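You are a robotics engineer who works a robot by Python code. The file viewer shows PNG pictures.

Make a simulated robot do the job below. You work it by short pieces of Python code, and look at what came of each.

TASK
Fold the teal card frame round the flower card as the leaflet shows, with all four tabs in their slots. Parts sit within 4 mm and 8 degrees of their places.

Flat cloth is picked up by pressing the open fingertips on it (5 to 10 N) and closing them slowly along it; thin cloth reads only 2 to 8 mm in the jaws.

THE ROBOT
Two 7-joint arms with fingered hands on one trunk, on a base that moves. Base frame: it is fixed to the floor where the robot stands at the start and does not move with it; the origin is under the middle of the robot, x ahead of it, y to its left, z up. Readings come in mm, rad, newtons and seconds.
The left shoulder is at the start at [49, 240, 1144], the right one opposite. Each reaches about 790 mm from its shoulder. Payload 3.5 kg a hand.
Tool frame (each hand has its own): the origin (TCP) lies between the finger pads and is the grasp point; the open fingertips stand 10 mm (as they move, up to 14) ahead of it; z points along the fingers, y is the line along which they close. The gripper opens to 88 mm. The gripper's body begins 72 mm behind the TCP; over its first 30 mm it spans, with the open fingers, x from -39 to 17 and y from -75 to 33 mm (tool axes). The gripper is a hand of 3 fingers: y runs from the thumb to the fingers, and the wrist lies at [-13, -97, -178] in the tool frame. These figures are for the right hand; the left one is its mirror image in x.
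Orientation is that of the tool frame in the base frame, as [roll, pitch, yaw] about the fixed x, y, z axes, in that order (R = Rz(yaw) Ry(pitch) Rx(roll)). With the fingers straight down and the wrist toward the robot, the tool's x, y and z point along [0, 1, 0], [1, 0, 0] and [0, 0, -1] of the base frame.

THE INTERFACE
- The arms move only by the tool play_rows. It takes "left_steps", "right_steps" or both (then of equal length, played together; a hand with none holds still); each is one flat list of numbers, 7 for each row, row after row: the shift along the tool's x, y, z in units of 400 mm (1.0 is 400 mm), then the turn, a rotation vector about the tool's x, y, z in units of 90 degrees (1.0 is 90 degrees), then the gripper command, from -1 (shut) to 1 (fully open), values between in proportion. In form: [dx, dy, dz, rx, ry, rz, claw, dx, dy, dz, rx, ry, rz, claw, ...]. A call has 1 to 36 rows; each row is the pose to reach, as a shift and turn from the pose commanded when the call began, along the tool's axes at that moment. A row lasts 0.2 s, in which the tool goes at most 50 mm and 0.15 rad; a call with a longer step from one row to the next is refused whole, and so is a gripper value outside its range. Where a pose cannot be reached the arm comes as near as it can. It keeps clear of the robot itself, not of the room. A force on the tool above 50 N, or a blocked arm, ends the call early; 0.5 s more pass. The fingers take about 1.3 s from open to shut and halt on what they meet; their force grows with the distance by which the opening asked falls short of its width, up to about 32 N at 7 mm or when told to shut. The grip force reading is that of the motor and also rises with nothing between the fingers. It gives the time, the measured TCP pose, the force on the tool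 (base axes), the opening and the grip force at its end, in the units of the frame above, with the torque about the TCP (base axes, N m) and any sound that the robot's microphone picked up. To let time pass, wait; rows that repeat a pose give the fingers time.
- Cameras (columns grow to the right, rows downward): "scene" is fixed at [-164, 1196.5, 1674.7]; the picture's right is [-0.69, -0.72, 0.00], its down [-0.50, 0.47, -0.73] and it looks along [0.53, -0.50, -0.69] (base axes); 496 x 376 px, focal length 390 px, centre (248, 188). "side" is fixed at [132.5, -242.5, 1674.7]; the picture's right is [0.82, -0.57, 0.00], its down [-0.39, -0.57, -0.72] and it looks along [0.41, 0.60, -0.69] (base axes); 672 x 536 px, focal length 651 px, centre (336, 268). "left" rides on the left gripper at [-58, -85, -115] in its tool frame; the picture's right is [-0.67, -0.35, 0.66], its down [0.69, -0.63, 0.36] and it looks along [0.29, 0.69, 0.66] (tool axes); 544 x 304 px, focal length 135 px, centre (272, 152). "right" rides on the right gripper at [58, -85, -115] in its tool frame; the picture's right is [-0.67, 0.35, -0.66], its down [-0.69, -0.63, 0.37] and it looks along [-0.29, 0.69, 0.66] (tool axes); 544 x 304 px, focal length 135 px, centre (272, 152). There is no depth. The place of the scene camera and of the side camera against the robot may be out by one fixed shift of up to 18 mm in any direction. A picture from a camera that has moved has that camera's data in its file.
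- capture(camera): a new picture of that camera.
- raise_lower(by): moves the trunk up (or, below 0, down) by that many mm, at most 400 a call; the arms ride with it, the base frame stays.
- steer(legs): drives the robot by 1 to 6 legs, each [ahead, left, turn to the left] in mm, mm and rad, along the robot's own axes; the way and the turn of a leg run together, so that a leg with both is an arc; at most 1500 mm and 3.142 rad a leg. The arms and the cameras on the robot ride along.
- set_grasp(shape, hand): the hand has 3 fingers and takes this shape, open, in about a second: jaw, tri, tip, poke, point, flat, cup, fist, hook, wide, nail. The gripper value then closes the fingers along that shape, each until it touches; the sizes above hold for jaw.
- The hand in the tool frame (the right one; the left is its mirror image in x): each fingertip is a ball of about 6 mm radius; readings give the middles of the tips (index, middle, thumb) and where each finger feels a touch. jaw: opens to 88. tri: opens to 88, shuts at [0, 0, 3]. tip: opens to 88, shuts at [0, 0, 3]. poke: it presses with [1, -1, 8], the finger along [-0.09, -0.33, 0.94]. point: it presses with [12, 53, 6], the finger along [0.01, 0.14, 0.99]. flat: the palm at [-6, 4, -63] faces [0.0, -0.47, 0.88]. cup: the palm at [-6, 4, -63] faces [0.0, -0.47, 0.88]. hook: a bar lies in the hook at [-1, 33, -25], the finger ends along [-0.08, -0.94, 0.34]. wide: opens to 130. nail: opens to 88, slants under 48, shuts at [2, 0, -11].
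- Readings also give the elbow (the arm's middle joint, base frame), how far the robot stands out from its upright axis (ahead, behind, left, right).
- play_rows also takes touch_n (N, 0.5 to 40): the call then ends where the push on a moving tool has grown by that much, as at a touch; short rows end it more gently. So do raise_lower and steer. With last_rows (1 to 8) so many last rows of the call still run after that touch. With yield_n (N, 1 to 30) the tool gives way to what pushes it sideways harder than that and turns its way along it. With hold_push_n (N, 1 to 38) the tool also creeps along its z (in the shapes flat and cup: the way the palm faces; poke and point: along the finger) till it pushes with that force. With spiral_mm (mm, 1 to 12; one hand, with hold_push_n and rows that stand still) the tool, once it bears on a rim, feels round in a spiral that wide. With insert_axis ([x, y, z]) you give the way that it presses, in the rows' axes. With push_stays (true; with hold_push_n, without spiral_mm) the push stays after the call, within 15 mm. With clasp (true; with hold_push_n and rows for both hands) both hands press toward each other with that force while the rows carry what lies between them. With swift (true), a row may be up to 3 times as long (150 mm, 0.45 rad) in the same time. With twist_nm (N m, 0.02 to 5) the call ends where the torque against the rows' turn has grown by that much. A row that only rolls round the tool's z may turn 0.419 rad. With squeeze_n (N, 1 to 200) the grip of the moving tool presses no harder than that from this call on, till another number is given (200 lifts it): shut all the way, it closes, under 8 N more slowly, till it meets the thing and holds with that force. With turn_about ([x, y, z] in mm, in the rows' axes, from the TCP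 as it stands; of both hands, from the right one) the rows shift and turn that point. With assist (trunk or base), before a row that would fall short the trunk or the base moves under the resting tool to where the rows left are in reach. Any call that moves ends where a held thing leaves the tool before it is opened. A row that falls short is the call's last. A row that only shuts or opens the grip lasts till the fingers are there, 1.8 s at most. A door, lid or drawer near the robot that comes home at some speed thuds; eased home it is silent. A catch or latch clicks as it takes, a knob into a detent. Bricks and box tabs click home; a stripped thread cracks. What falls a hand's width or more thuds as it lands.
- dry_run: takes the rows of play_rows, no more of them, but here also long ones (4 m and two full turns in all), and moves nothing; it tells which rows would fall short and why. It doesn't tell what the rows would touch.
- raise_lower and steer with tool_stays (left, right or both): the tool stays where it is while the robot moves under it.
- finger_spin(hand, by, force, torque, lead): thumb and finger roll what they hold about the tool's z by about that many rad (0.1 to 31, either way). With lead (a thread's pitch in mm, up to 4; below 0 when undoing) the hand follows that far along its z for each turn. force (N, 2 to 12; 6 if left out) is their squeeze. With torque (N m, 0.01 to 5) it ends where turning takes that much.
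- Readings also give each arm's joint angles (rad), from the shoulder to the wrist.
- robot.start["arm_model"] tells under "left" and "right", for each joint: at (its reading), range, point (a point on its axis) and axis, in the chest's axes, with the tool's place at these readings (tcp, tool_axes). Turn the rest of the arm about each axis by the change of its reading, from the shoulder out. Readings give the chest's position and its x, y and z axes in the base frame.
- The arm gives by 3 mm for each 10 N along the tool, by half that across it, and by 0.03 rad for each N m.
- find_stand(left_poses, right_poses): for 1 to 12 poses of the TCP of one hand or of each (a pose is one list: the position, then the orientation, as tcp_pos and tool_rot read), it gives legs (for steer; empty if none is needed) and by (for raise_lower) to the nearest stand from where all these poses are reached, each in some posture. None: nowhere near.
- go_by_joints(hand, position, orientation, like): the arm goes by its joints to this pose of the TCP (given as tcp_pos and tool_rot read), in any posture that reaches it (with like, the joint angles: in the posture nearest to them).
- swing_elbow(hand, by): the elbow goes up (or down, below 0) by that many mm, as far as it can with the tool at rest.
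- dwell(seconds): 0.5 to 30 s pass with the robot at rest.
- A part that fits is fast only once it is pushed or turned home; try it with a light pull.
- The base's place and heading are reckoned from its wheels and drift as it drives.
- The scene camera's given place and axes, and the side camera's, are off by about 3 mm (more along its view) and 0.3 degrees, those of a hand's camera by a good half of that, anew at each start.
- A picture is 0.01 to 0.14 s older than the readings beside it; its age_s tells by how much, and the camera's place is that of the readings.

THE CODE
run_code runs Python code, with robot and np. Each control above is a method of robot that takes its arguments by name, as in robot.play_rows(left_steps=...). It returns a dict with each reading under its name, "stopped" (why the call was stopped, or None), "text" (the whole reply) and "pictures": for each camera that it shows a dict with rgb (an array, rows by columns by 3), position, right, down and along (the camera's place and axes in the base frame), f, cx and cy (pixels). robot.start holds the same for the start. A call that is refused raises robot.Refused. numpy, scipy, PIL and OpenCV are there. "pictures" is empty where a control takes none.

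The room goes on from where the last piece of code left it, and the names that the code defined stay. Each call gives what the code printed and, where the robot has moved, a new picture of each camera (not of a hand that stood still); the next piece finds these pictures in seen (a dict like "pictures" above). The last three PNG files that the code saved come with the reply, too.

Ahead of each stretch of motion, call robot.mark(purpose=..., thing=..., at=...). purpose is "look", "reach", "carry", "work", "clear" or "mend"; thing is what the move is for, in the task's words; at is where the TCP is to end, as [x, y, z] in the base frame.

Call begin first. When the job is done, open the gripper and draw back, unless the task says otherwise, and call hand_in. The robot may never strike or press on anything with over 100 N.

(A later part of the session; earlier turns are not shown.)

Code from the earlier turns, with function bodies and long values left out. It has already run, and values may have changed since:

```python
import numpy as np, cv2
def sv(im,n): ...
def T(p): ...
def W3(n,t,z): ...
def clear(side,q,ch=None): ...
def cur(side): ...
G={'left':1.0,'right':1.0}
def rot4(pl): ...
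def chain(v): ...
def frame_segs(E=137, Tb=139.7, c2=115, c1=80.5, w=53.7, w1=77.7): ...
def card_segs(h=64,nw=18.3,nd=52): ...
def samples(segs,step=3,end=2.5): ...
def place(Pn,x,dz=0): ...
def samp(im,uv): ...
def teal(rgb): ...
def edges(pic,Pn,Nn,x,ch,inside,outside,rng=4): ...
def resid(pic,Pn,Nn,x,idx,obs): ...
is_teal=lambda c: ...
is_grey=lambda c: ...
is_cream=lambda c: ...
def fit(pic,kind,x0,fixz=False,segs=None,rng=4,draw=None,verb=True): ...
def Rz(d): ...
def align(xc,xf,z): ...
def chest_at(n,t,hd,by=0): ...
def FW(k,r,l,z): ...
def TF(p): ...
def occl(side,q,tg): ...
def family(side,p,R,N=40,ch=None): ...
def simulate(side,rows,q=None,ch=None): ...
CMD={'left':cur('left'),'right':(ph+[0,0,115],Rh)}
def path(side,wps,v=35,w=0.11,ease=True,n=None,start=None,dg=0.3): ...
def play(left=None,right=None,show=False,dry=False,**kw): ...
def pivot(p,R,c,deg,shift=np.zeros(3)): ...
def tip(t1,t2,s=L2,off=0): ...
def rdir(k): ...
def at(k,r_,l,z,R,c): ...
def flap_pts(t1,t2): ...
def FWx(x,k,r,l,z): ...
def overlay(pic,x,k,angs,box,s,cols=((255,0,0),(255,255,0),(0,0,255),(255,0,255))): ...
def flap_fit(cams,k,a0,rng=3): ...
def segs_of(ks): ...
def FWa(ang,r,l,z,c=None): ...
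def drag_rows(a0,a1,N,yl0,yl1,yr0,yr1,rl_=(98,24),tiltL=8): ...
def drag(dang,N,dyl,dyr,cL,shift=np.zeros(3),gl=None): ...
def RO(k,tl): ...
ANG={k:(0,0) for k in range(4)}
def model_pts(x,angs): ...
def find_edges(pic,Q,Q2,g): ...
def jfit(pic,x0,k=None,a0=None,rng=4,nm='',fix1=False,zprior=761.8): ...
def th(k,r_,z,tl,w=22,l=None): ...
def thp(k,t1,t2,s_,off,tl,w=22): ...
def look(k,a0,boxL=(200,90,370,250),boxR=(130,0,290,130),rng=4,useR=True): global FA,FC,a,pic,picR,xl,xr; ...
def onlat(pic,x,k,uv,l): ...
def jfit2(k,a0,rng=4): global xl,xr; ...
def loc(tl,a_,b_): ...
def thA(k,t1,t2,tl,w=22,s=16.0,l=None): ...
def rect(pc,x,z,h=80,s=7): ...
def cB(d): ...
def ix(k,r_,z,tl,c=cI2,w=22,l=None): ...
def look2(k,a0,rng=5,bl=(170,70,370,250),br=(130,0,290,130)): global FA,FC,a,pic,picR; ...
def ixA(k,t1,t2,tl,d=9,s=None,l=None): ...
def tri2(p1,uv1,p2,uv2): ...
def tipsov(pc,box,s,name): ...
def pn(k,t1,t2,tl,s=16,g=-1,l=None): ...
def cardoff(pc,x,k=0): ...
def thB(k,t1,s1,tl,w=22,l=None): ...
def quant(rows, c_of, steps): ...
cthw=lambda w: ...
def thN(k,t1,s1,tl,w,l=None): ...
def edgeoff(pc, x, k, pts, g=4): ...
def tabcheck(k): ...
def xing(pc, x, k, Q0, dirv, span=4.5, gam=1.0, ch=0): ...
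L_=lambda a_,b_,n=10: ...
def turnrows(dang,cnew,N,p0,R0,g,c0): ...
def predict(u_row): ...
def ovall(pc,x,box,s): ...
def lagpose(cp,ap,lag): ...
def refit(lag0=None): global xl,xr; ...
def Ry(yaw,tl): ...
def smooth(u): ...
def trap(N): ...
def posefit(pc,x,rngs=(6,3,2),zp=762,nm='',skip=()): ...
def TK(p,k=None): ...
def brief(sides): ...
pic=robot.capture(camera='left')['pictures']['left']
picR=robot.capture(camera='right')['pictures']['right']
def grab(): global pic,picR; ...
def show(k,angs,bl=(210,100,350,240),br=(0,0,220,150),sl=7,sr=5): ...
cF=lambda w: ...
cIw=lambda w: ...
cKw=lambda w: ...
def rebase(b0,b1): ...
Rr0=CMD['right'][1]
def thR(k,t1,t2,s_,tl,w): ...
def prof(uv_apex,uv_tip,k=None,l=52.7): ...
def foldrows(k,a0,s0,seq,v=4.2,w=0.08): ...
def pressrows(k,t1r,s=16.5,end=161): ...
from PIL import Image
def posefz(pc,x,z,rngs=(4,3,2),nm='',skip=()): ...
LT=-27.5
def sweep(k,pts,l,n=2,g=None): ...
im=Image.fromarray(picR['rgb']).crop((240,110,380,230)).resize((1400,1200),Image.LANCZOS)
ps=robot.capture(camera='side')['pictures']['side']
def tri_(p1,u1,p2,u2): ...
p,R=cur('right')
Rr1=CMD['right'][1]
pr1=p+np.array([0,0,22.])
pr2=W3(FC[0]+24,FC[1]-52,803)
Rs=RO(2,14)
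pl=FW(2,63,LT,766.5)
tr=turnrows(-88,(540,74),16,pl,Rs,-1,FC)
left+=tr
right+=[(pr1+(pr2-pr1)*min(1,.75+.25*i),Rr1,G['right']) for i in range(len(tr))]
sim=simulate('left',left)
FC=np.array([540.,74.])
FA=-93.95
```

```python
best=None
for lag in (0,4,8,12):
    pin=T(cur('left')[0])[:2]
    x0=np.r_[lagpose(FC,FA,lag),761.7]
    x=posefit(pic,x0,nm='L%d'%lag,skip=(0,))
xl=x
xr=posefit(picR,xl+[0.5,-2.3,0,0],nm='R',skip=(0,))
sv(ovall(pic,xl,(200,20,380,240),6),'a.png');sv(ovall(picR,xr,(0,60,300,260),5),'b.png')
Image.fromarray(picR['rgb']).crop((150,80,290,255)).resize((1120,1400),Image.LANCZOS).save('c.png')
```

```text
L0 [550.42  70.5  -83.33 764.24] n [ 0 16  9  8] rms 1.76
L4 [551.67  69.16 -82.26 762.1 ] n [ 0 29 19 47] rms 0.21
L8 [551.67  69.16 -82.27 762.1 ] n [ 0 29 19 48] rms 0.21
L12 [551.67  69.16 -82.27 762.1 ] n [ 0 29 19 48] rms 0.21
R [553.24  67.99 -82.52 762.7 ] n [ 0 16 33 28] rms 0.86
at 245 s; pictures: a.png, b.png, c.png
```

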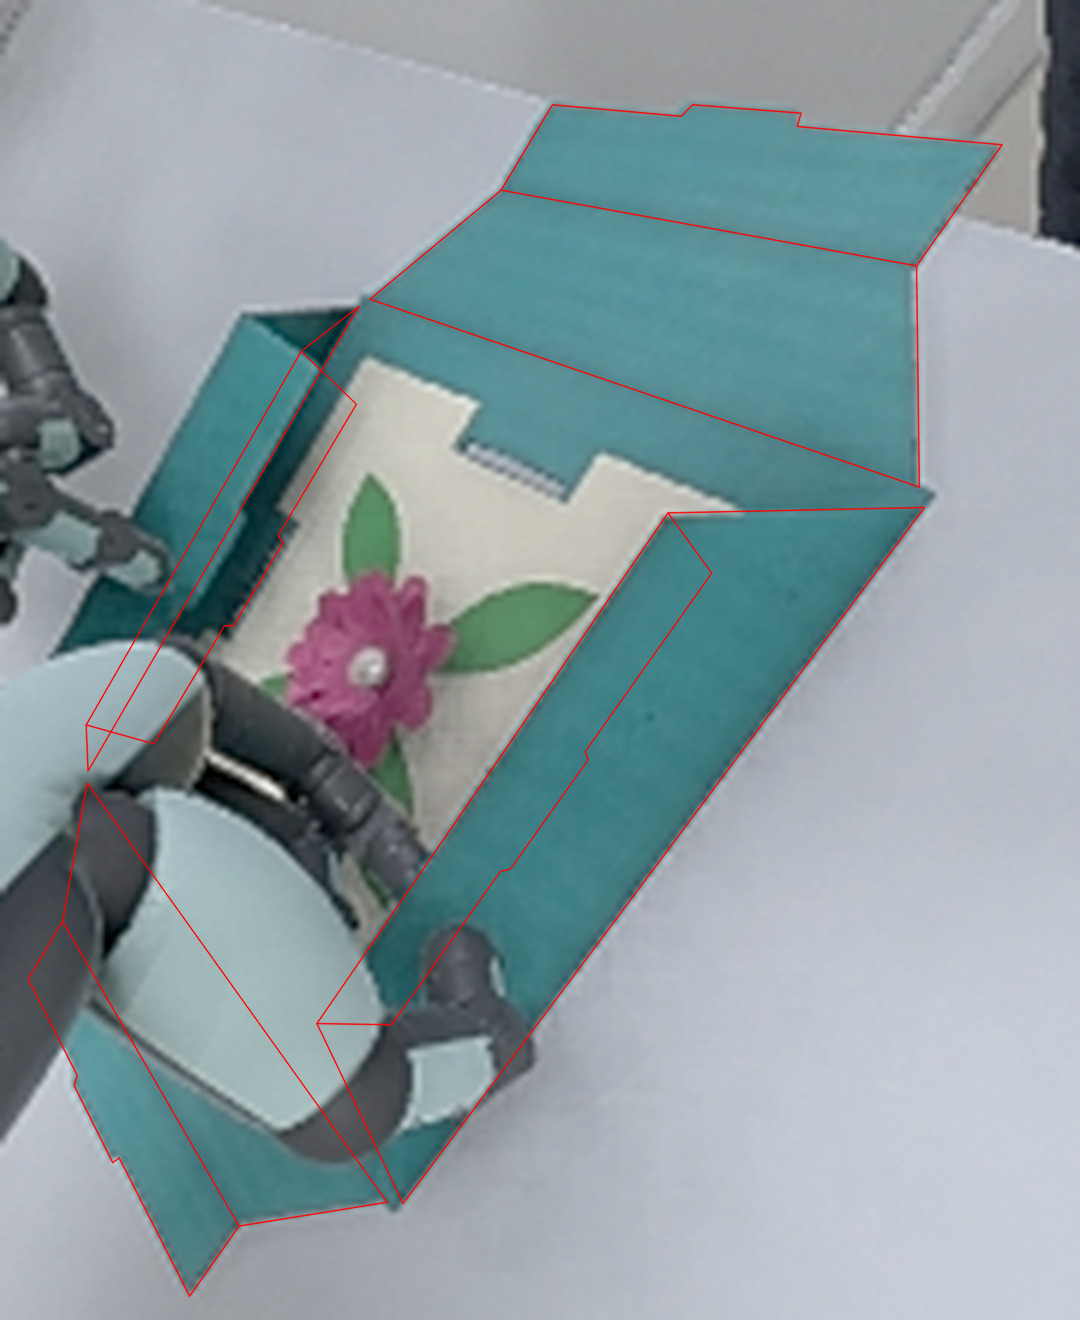

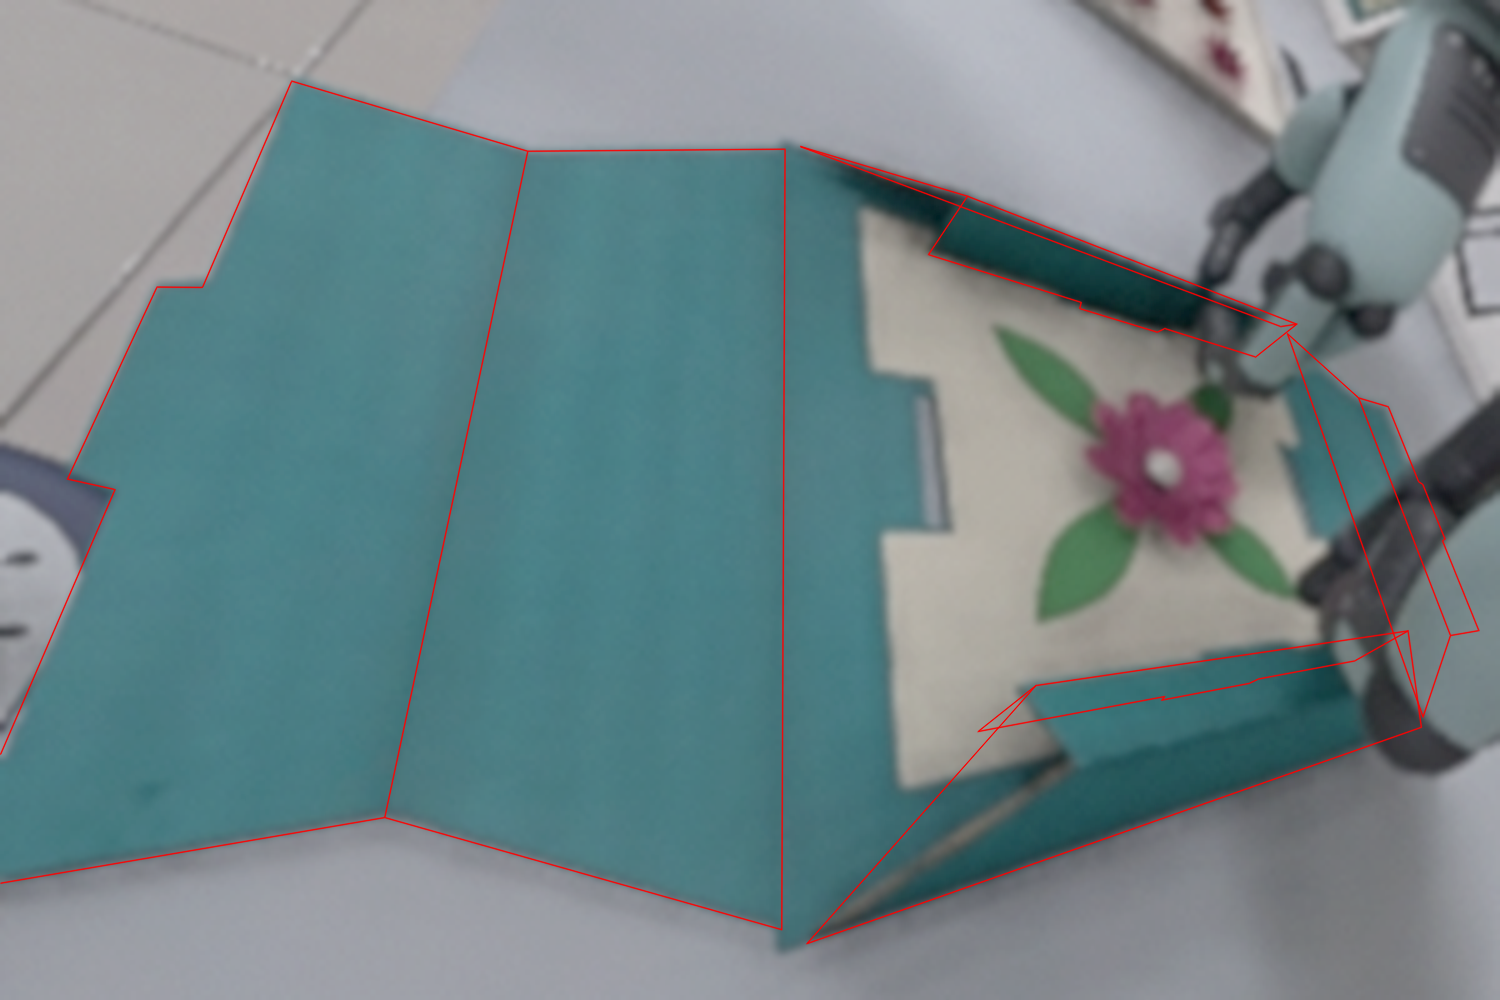

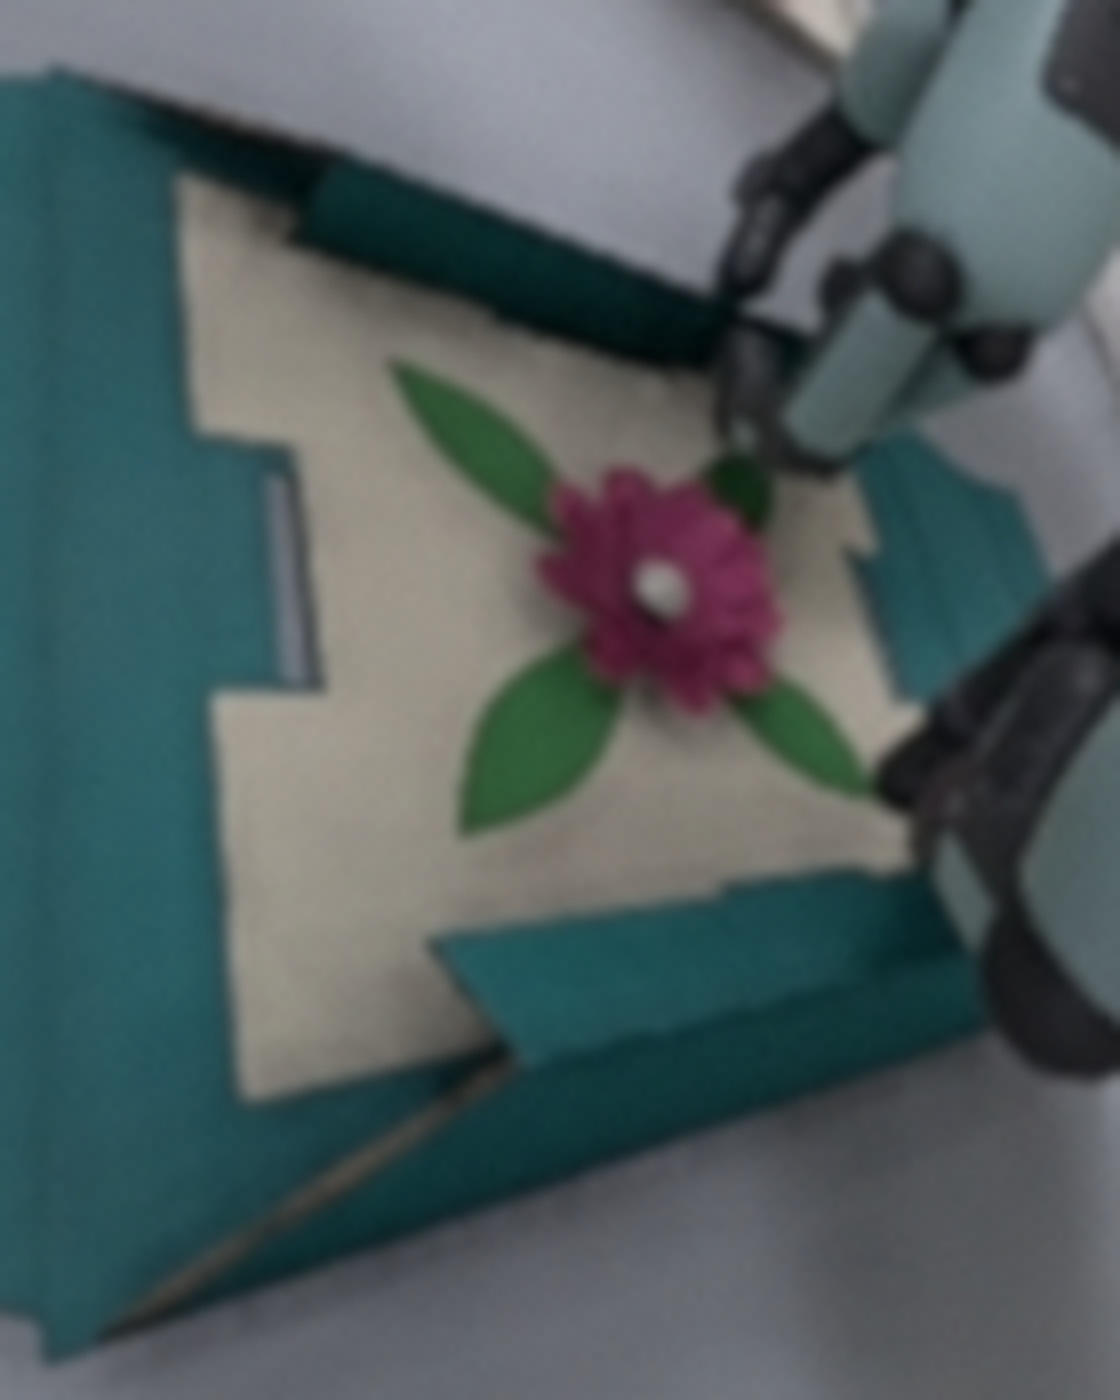

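```python
import os,time
for n,v in list(globals().items()):
    if isinstance(v,dict):
        if 'rgb' in v: print(n,'pic',v['rgb'].shape,np.round(v['position']),T(np.array(v['position'])).round())
        elif any(isinstance(u,dict) and 'rgb' in u for u in v.values()): print(n,'dict',list(v.keys()))
        elif 'pictures' in v: print(n,'result',v.get('clock'),list(v['pictures'].keys()))
    if isinstance(v,list) and len(v) and isinstance(v[0],dict): print(n,'list',len(v),list(v[0].keys())[:5])
for f_ in sorted(os.listdir('.'),key=os.path.getmtime): print(f_,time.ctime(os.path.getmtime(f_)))
```

```text
seen dict ['scene', 'right', 'left', 'side']
P dict ['scene', 'right', 'left', 'side']
r result 224.9 []
S pic (536, 672, 3) [ 141. -245. 1686.] [  34. -280. 1686.]
SC pic (376, 496, 3) [-164. 1201. 1671.] [ 318. 1169. 1671.]
L pic (304, 544, 3) [ 315.  342. 1146.] [ 424.  192. 1146.]
st result 244.5 ['scene', 'right', 'left', 'side']
pic pic (304, 544, 3) [400. 380. 900.] [516. 194. 900.]
sd pic (536, 672, 3) [ 141. -245. 1686.] [  34. -280. 1686.]
s2 pic (376, 496, 3) [-164. 1196. 1675.] [ 316. 1165. 1675.]
pic_prev pic (304, 544, 3) [929. 350. 916.] [992. -41. 916.]
picG0 pic (304, 544, 3) [968. 288. 886.] [1003. -113.  886.]
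picR pic (304, 544, 3) [430. 153. 894.] [456. -27. 894.]
ps pic (536, 672, 3) [ 133. -243. 1675.] [  27. -275. 1675.]
psf pic (536, 672, 3) [ 141. -245. 1686.] [  34. -280. 1686.]
pss list 3 ['position', 'right', 'down', 'along', 'f']
psm pic (536, 672, 3) [ 141. -245. 1686.] [  34. -280. 1686.]
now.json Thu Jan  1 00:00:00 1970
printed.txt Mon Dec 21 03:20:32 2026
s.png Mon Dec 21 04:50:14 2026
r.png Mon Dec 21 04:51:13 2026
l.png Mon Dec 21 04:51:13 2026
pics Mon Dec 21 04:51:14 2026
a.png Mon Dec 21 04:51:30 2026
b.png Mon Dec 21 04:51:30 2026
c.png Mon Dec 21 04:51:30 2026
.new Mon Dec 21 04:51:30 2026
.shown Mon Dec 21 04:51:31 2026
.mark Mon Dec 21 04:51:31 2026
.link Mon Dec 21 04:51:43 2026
at 245 s; pictures: none, as the robot has not moved
```

```python
fs=sorted(os.listdir('pics'),key=lambda f:os.path.getmtime('pics/'+f));print(len(fs));print(fs[-120:])
```

```text
1060
['140_right.png', '146_right.png', '268_scene.png', '397_side.png', '366_right.json', '307_left.png', '264_right.png', '404_scene.json', '217_scene.json', '382_side.json', '221_right.json', '431_right.png', '172_side.json', '243_side.png', '239_left.json', '331_left.json', '459_scene.json', '455_side.png', '292_scene.json', '279_right.png', '316_right.png', '481_right.json', '113_side.json', '261_right.json', '146_scene.png', '495_right.json', '153_right.json', '327_left.json', '445_right.png', '115_left.png', '338_scene.png', '041_side.json', '355_side.json', '193_right.png', '303_side.png', '041_right.png', '396_right.png', '274_left.json', '113_right.json', '486_left.json', '296_scene.png', '473_left.json', '408_scene.png', '350_right.png', '305_left.png', '162_right.json', '197_right.png', '287_side.png', '303_side.json', '160_right.json', '370_left.json', '160_side.json', '490_scene.png',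 '413_scene.json', '146_left.json', '229_right.png', '449_right.png', '322_scene.png', '294_left.png', '360_side.png', '125_scene.json', '156_left.png', '420_left.json', '152_right.json', '296_side.json', '243_scene.json', '468_right.png', '134_left.png', '300_scene.json', '115_side.png', '012_right.json', '122_side.png', '140_scene.json', '268_left.json', '334_scene.png', '156_scene.json', '272_scene.png', '264_scene.png', '473_right.json', '397_scene.json', '360_scene.png', '225_left.png', '255_side.json', '286_right.json', '354_side.png', '476_left.png', '397_left.png', '317_scene.png', '001_scene.json', '125_left.png', '246_left.png', '490_scene.json', '296_right.png', '255_left.json', '291_right.json', '134_right.png', '373_scene.json', '377_scene.png', '160_side.png', '296_left.json', '268_left.png', '000_right.json', '435_scene.png', '482_right.png', '000_side.png', '382_right.json', '126_right.png', '225_left.json', '393_side.json', '455_right.json', '313_right.png', '134_left.json', '274_left.png', '201_right.json', '012_scene.json', '267_left.json', '287_side.json', '241_side.png', '300_side.png', '445_scene.png']
at 245 s; pictures: none, as the robot has not moved
```

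```python
import json
ids=sorted({f[:3] for f in fs if f.endswith('side.png')});print(ids[-45:])
print(open('pics/%s_side.json'%ids[-1]).read()[:400])
from PIL import ImageDraw
def sheet(ids,cam,box,s,cols,fn):
    x0,y0,x1,y1=box;w,h=int((x1-x0)*s),int((y1-y0)*s);ids=[i for i in ids if os.path.exists('pics/%s_%s.png'%(i,cam))]
    S_=Image.new('RGB',(w*cols,h*((len(ids)+cols-1)//cols)))
    for j,i in enumerate(ids):
        im=Image.open('pics/%s_%s.png'%(i,cam)).convert('RGB').crop(box).resize((w,h),Image.LANCZOS);ImageDraw.Draw(im).text((4,4),i,fill=(255,255,0));S_.paste(im,((j%cols)*w,(j//cols)*h))
    S_.save(fn)
sheet(ids[-36:-12],'side',(240,300,460,490),1.5,5,'a.png')
sheet(ids[-30:-6],'right',(60,20,400,260),1.0,5,'b.png')
sheet(ids[-30:-6],'left',(130,10,420,250),1.15,5,'c.png')
```

```text
['334', '338', '342', '346', '350', '354', '355', '359', '360', '361', '362', '363', '367', '368', '372', '373', '377', '382', '387', '391', '393', '397', '400', '404', '408', '413', '418', '422', '427', '431', '435', '441', '445', '450', '455', '459', '465', '469', '473', '478', '482', '486', '490', '491', '495']
{"position": [132.6, -242.6, 1674.7], "right": [0.8249, -0.5653, 0.0], "down": [-0.3906, -0.5699, -0.7229], "along": [0.4087, 0.5963, -0.6909], "f": 651.3, "cx": 336.0, "cy": 268.0, "age_s": 0.026}
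at 245 s; pictures: a.png, b.png, c.png
```

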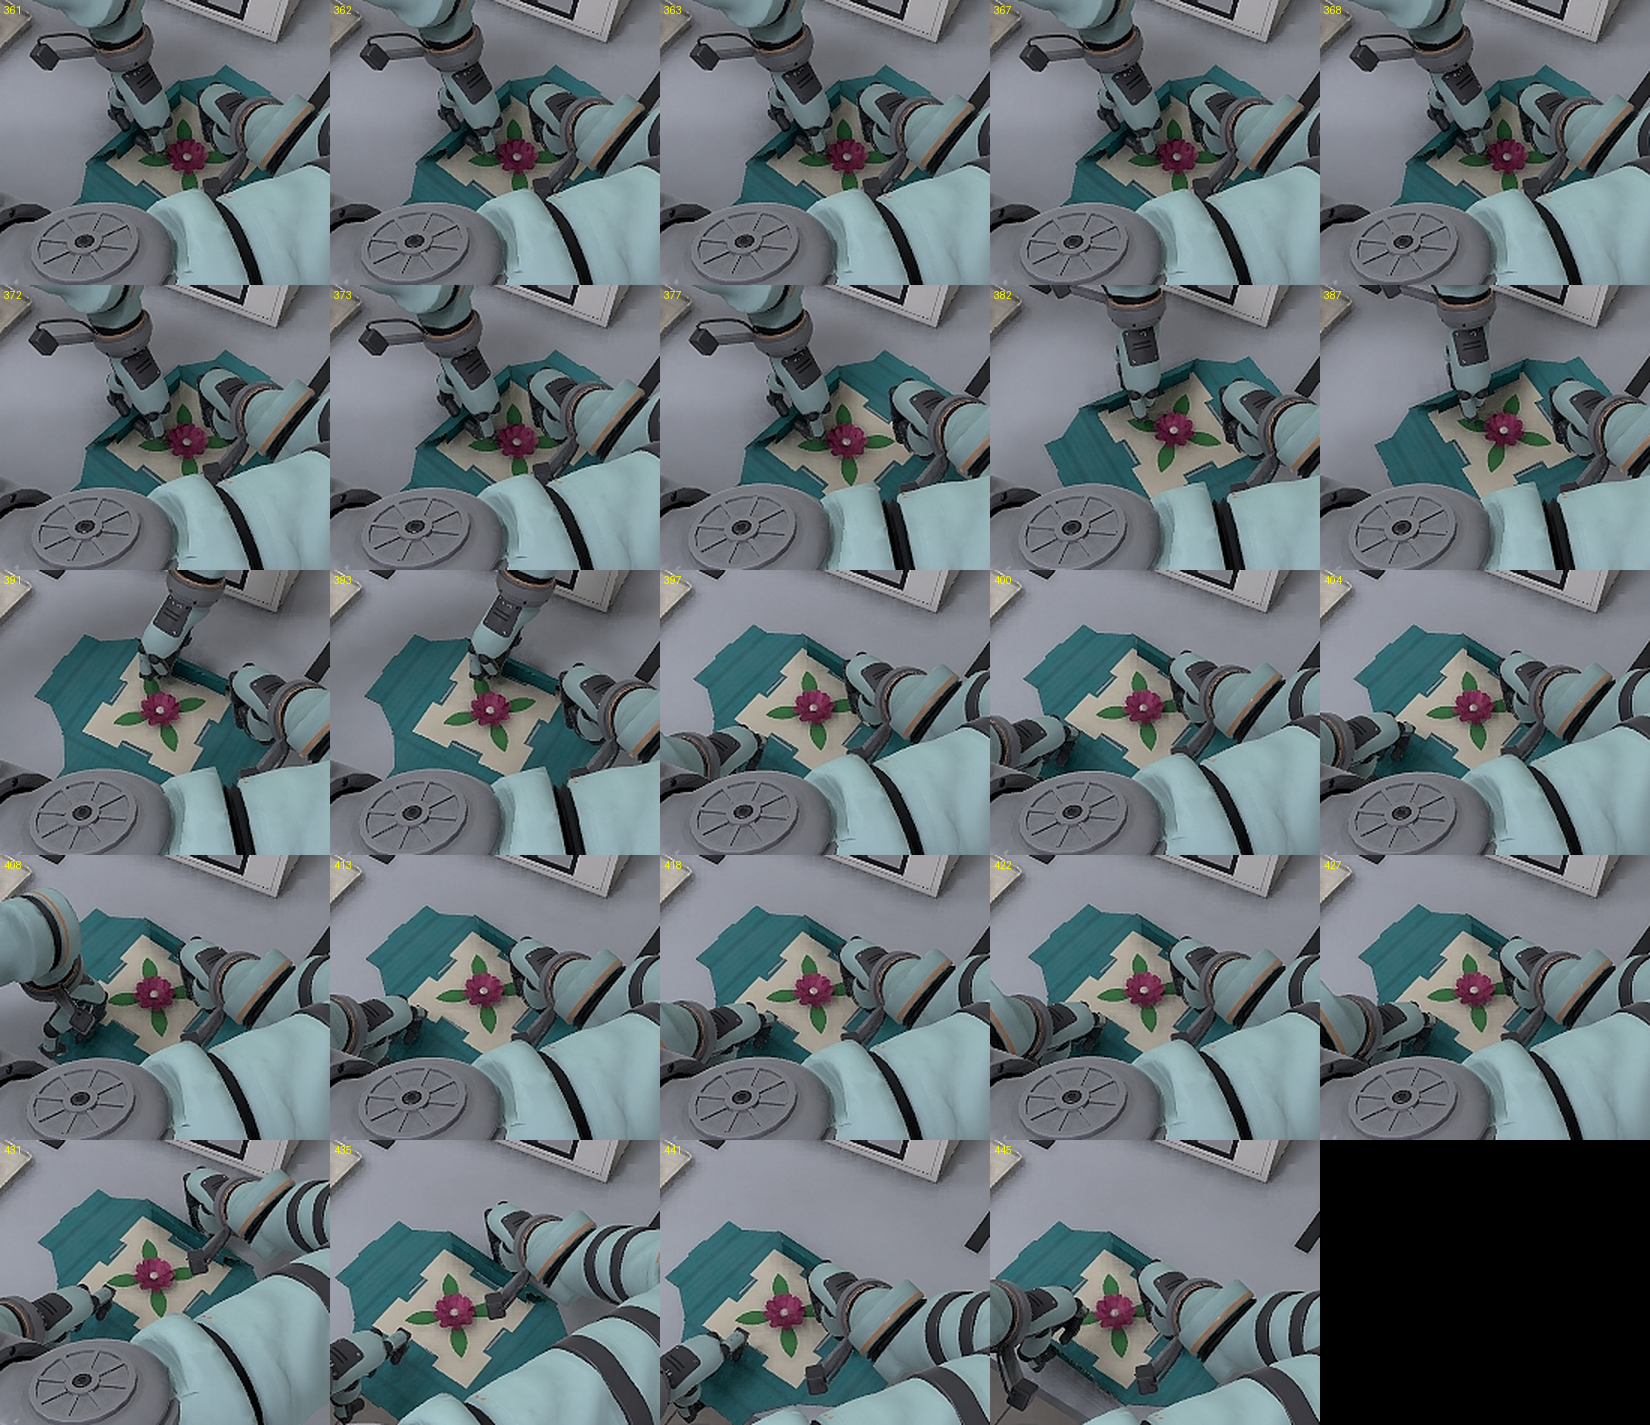

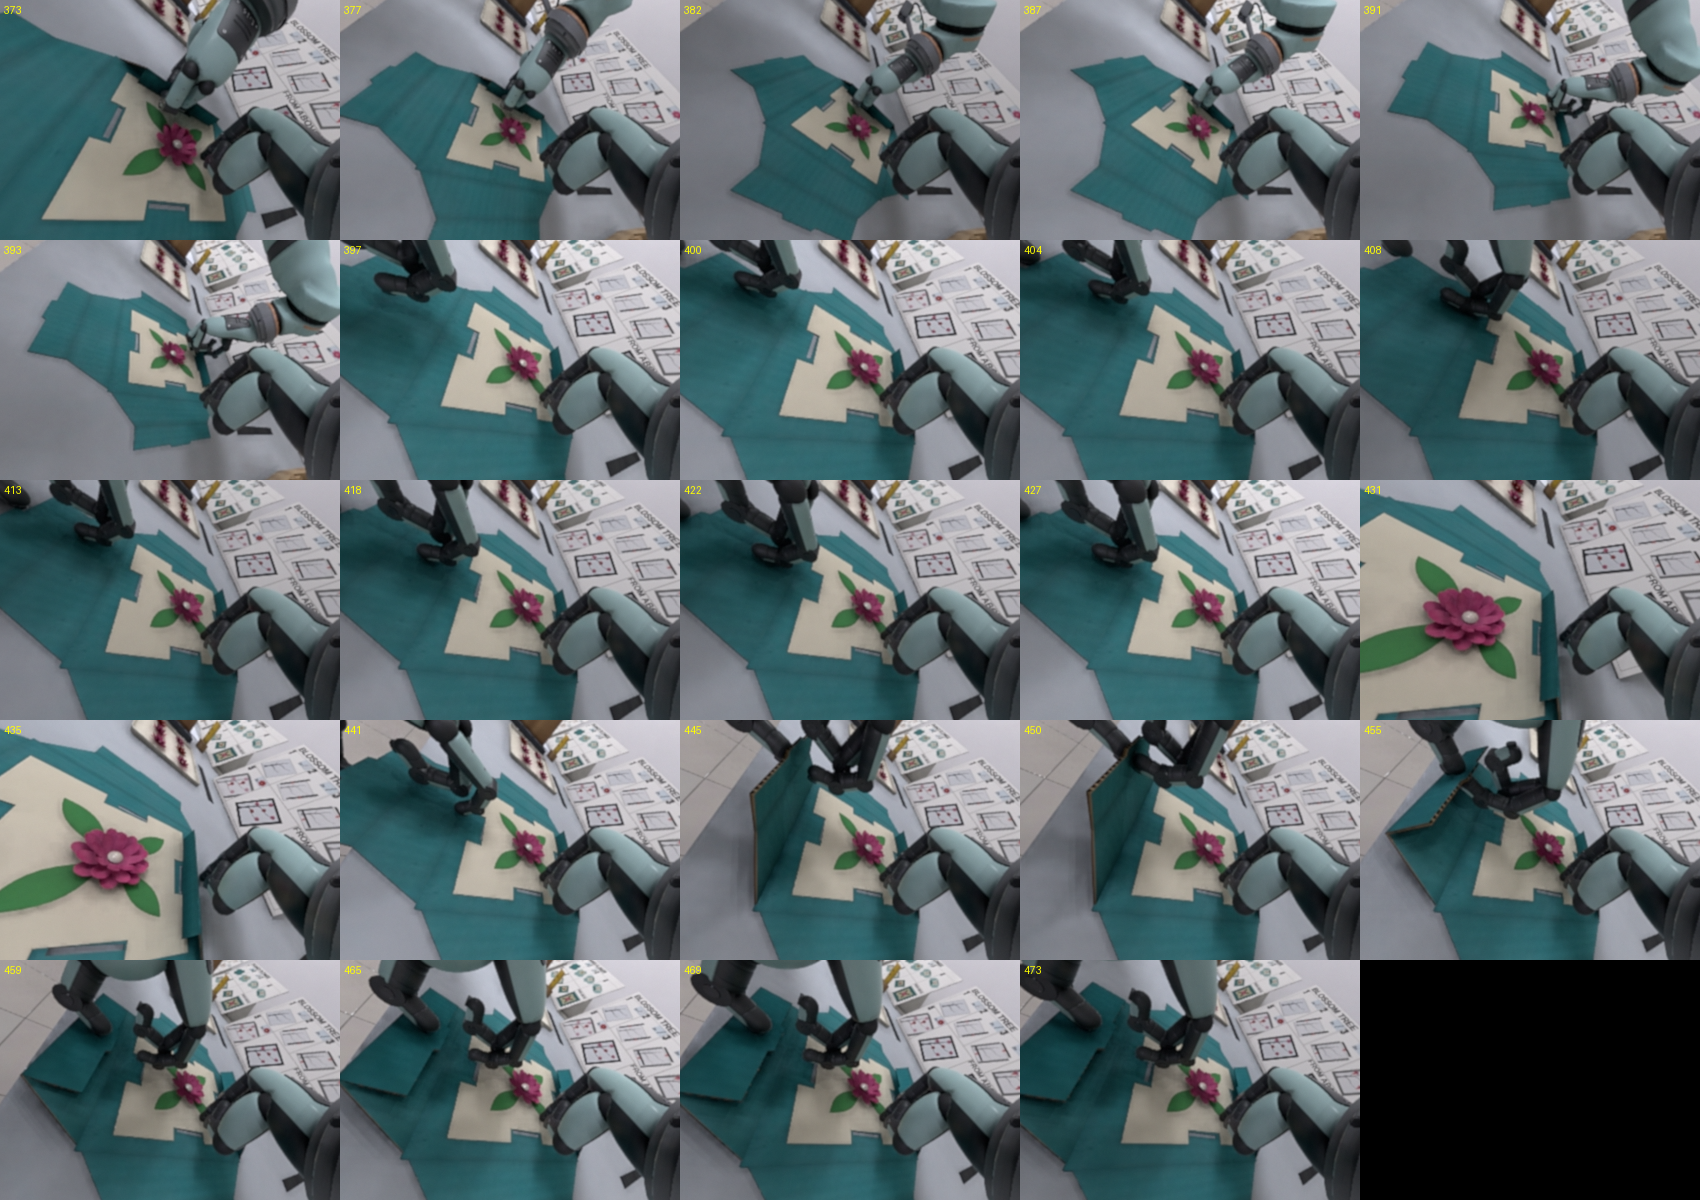

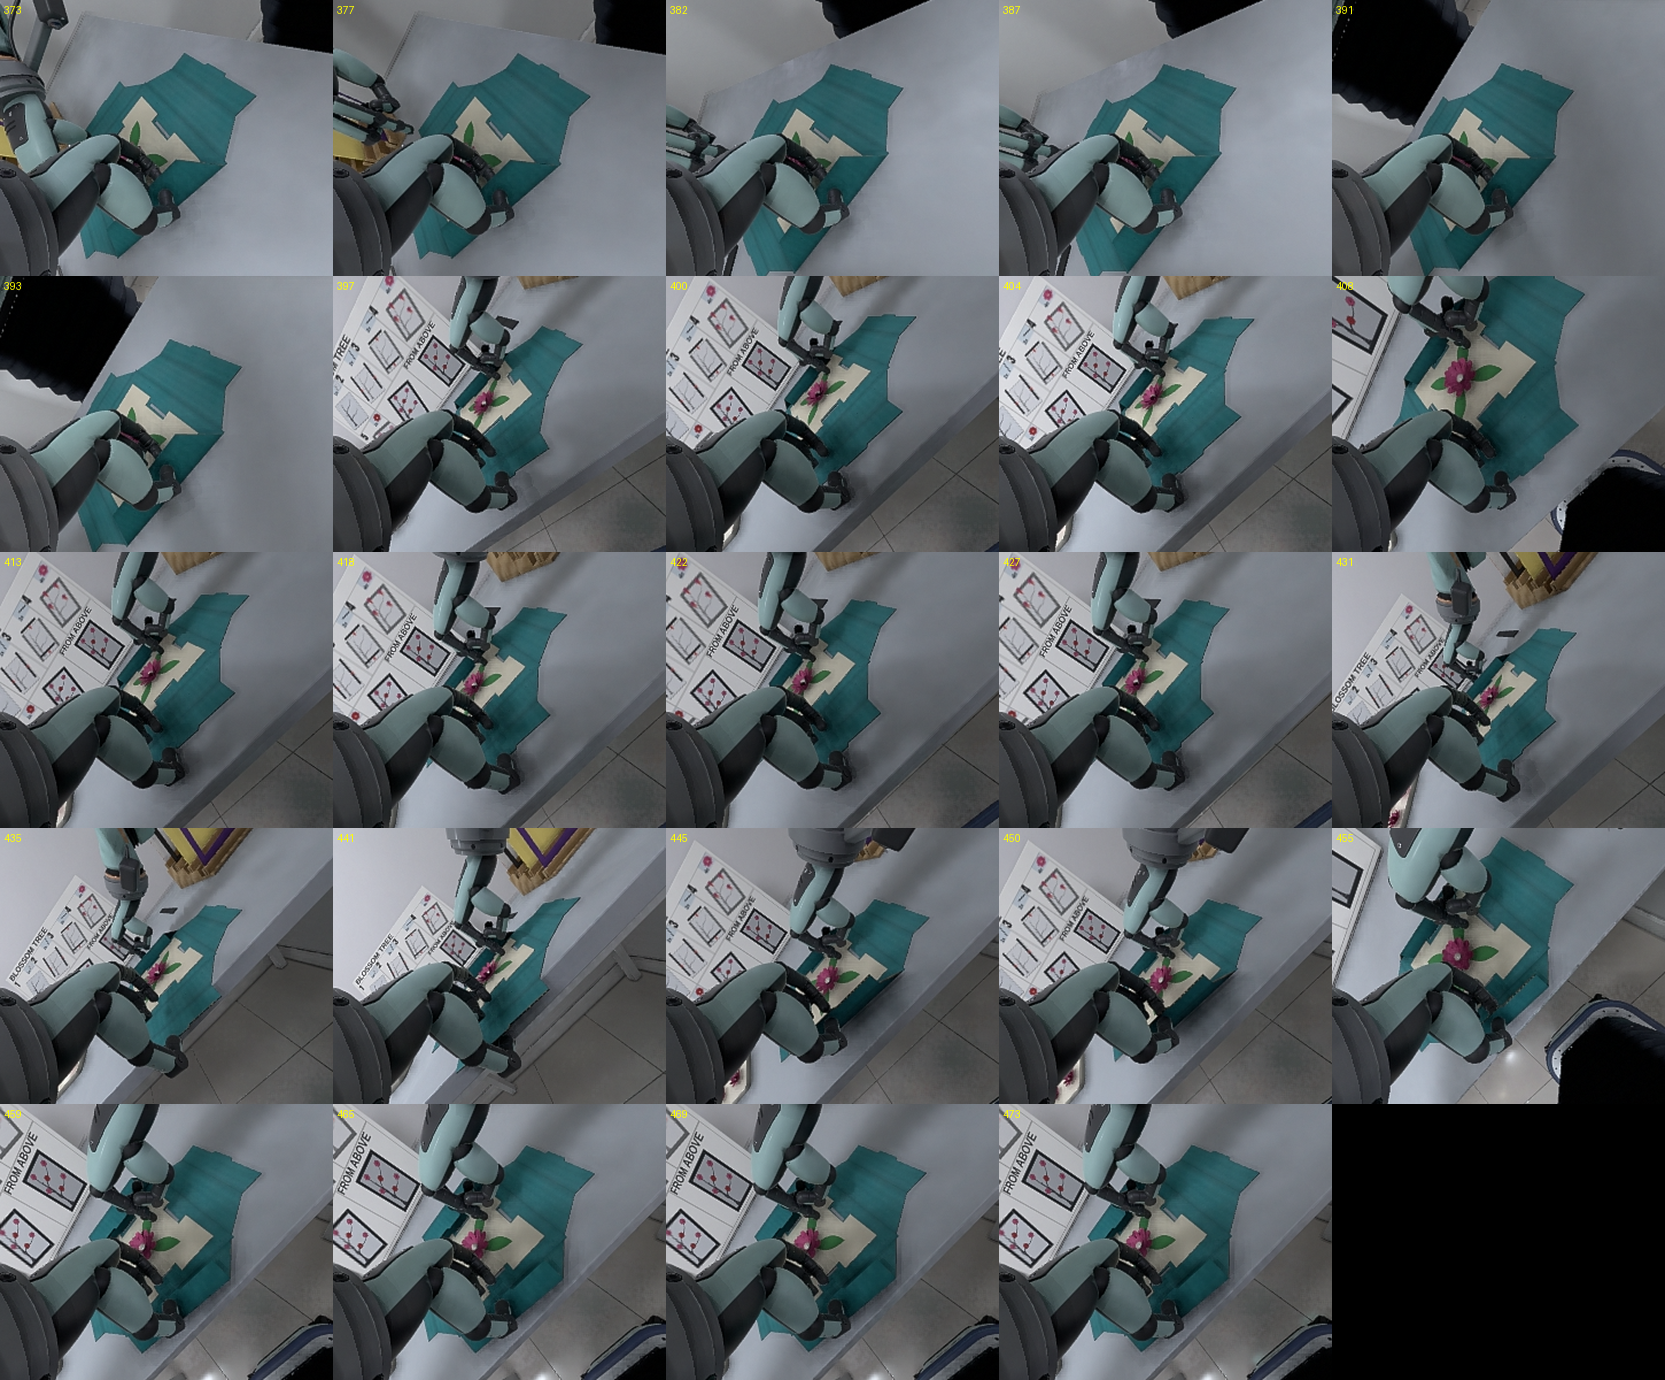

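```python
sheet(['441','445','450','455','459','465'],'side',(290,345,410,465),4.5,3,'a.png')
sheet(['441','445','450','455','459','465'],'right',(200,90,320,210),4.5,3,'b.png')
sheet(['441','445','450','455','459','465'],'left',(180,60,310,190),4.2,3,'c.png')
print(open('printed.txt').read()[-500:])
```

```text
at 245 s; pictures: a.png, b.png, c.png
```

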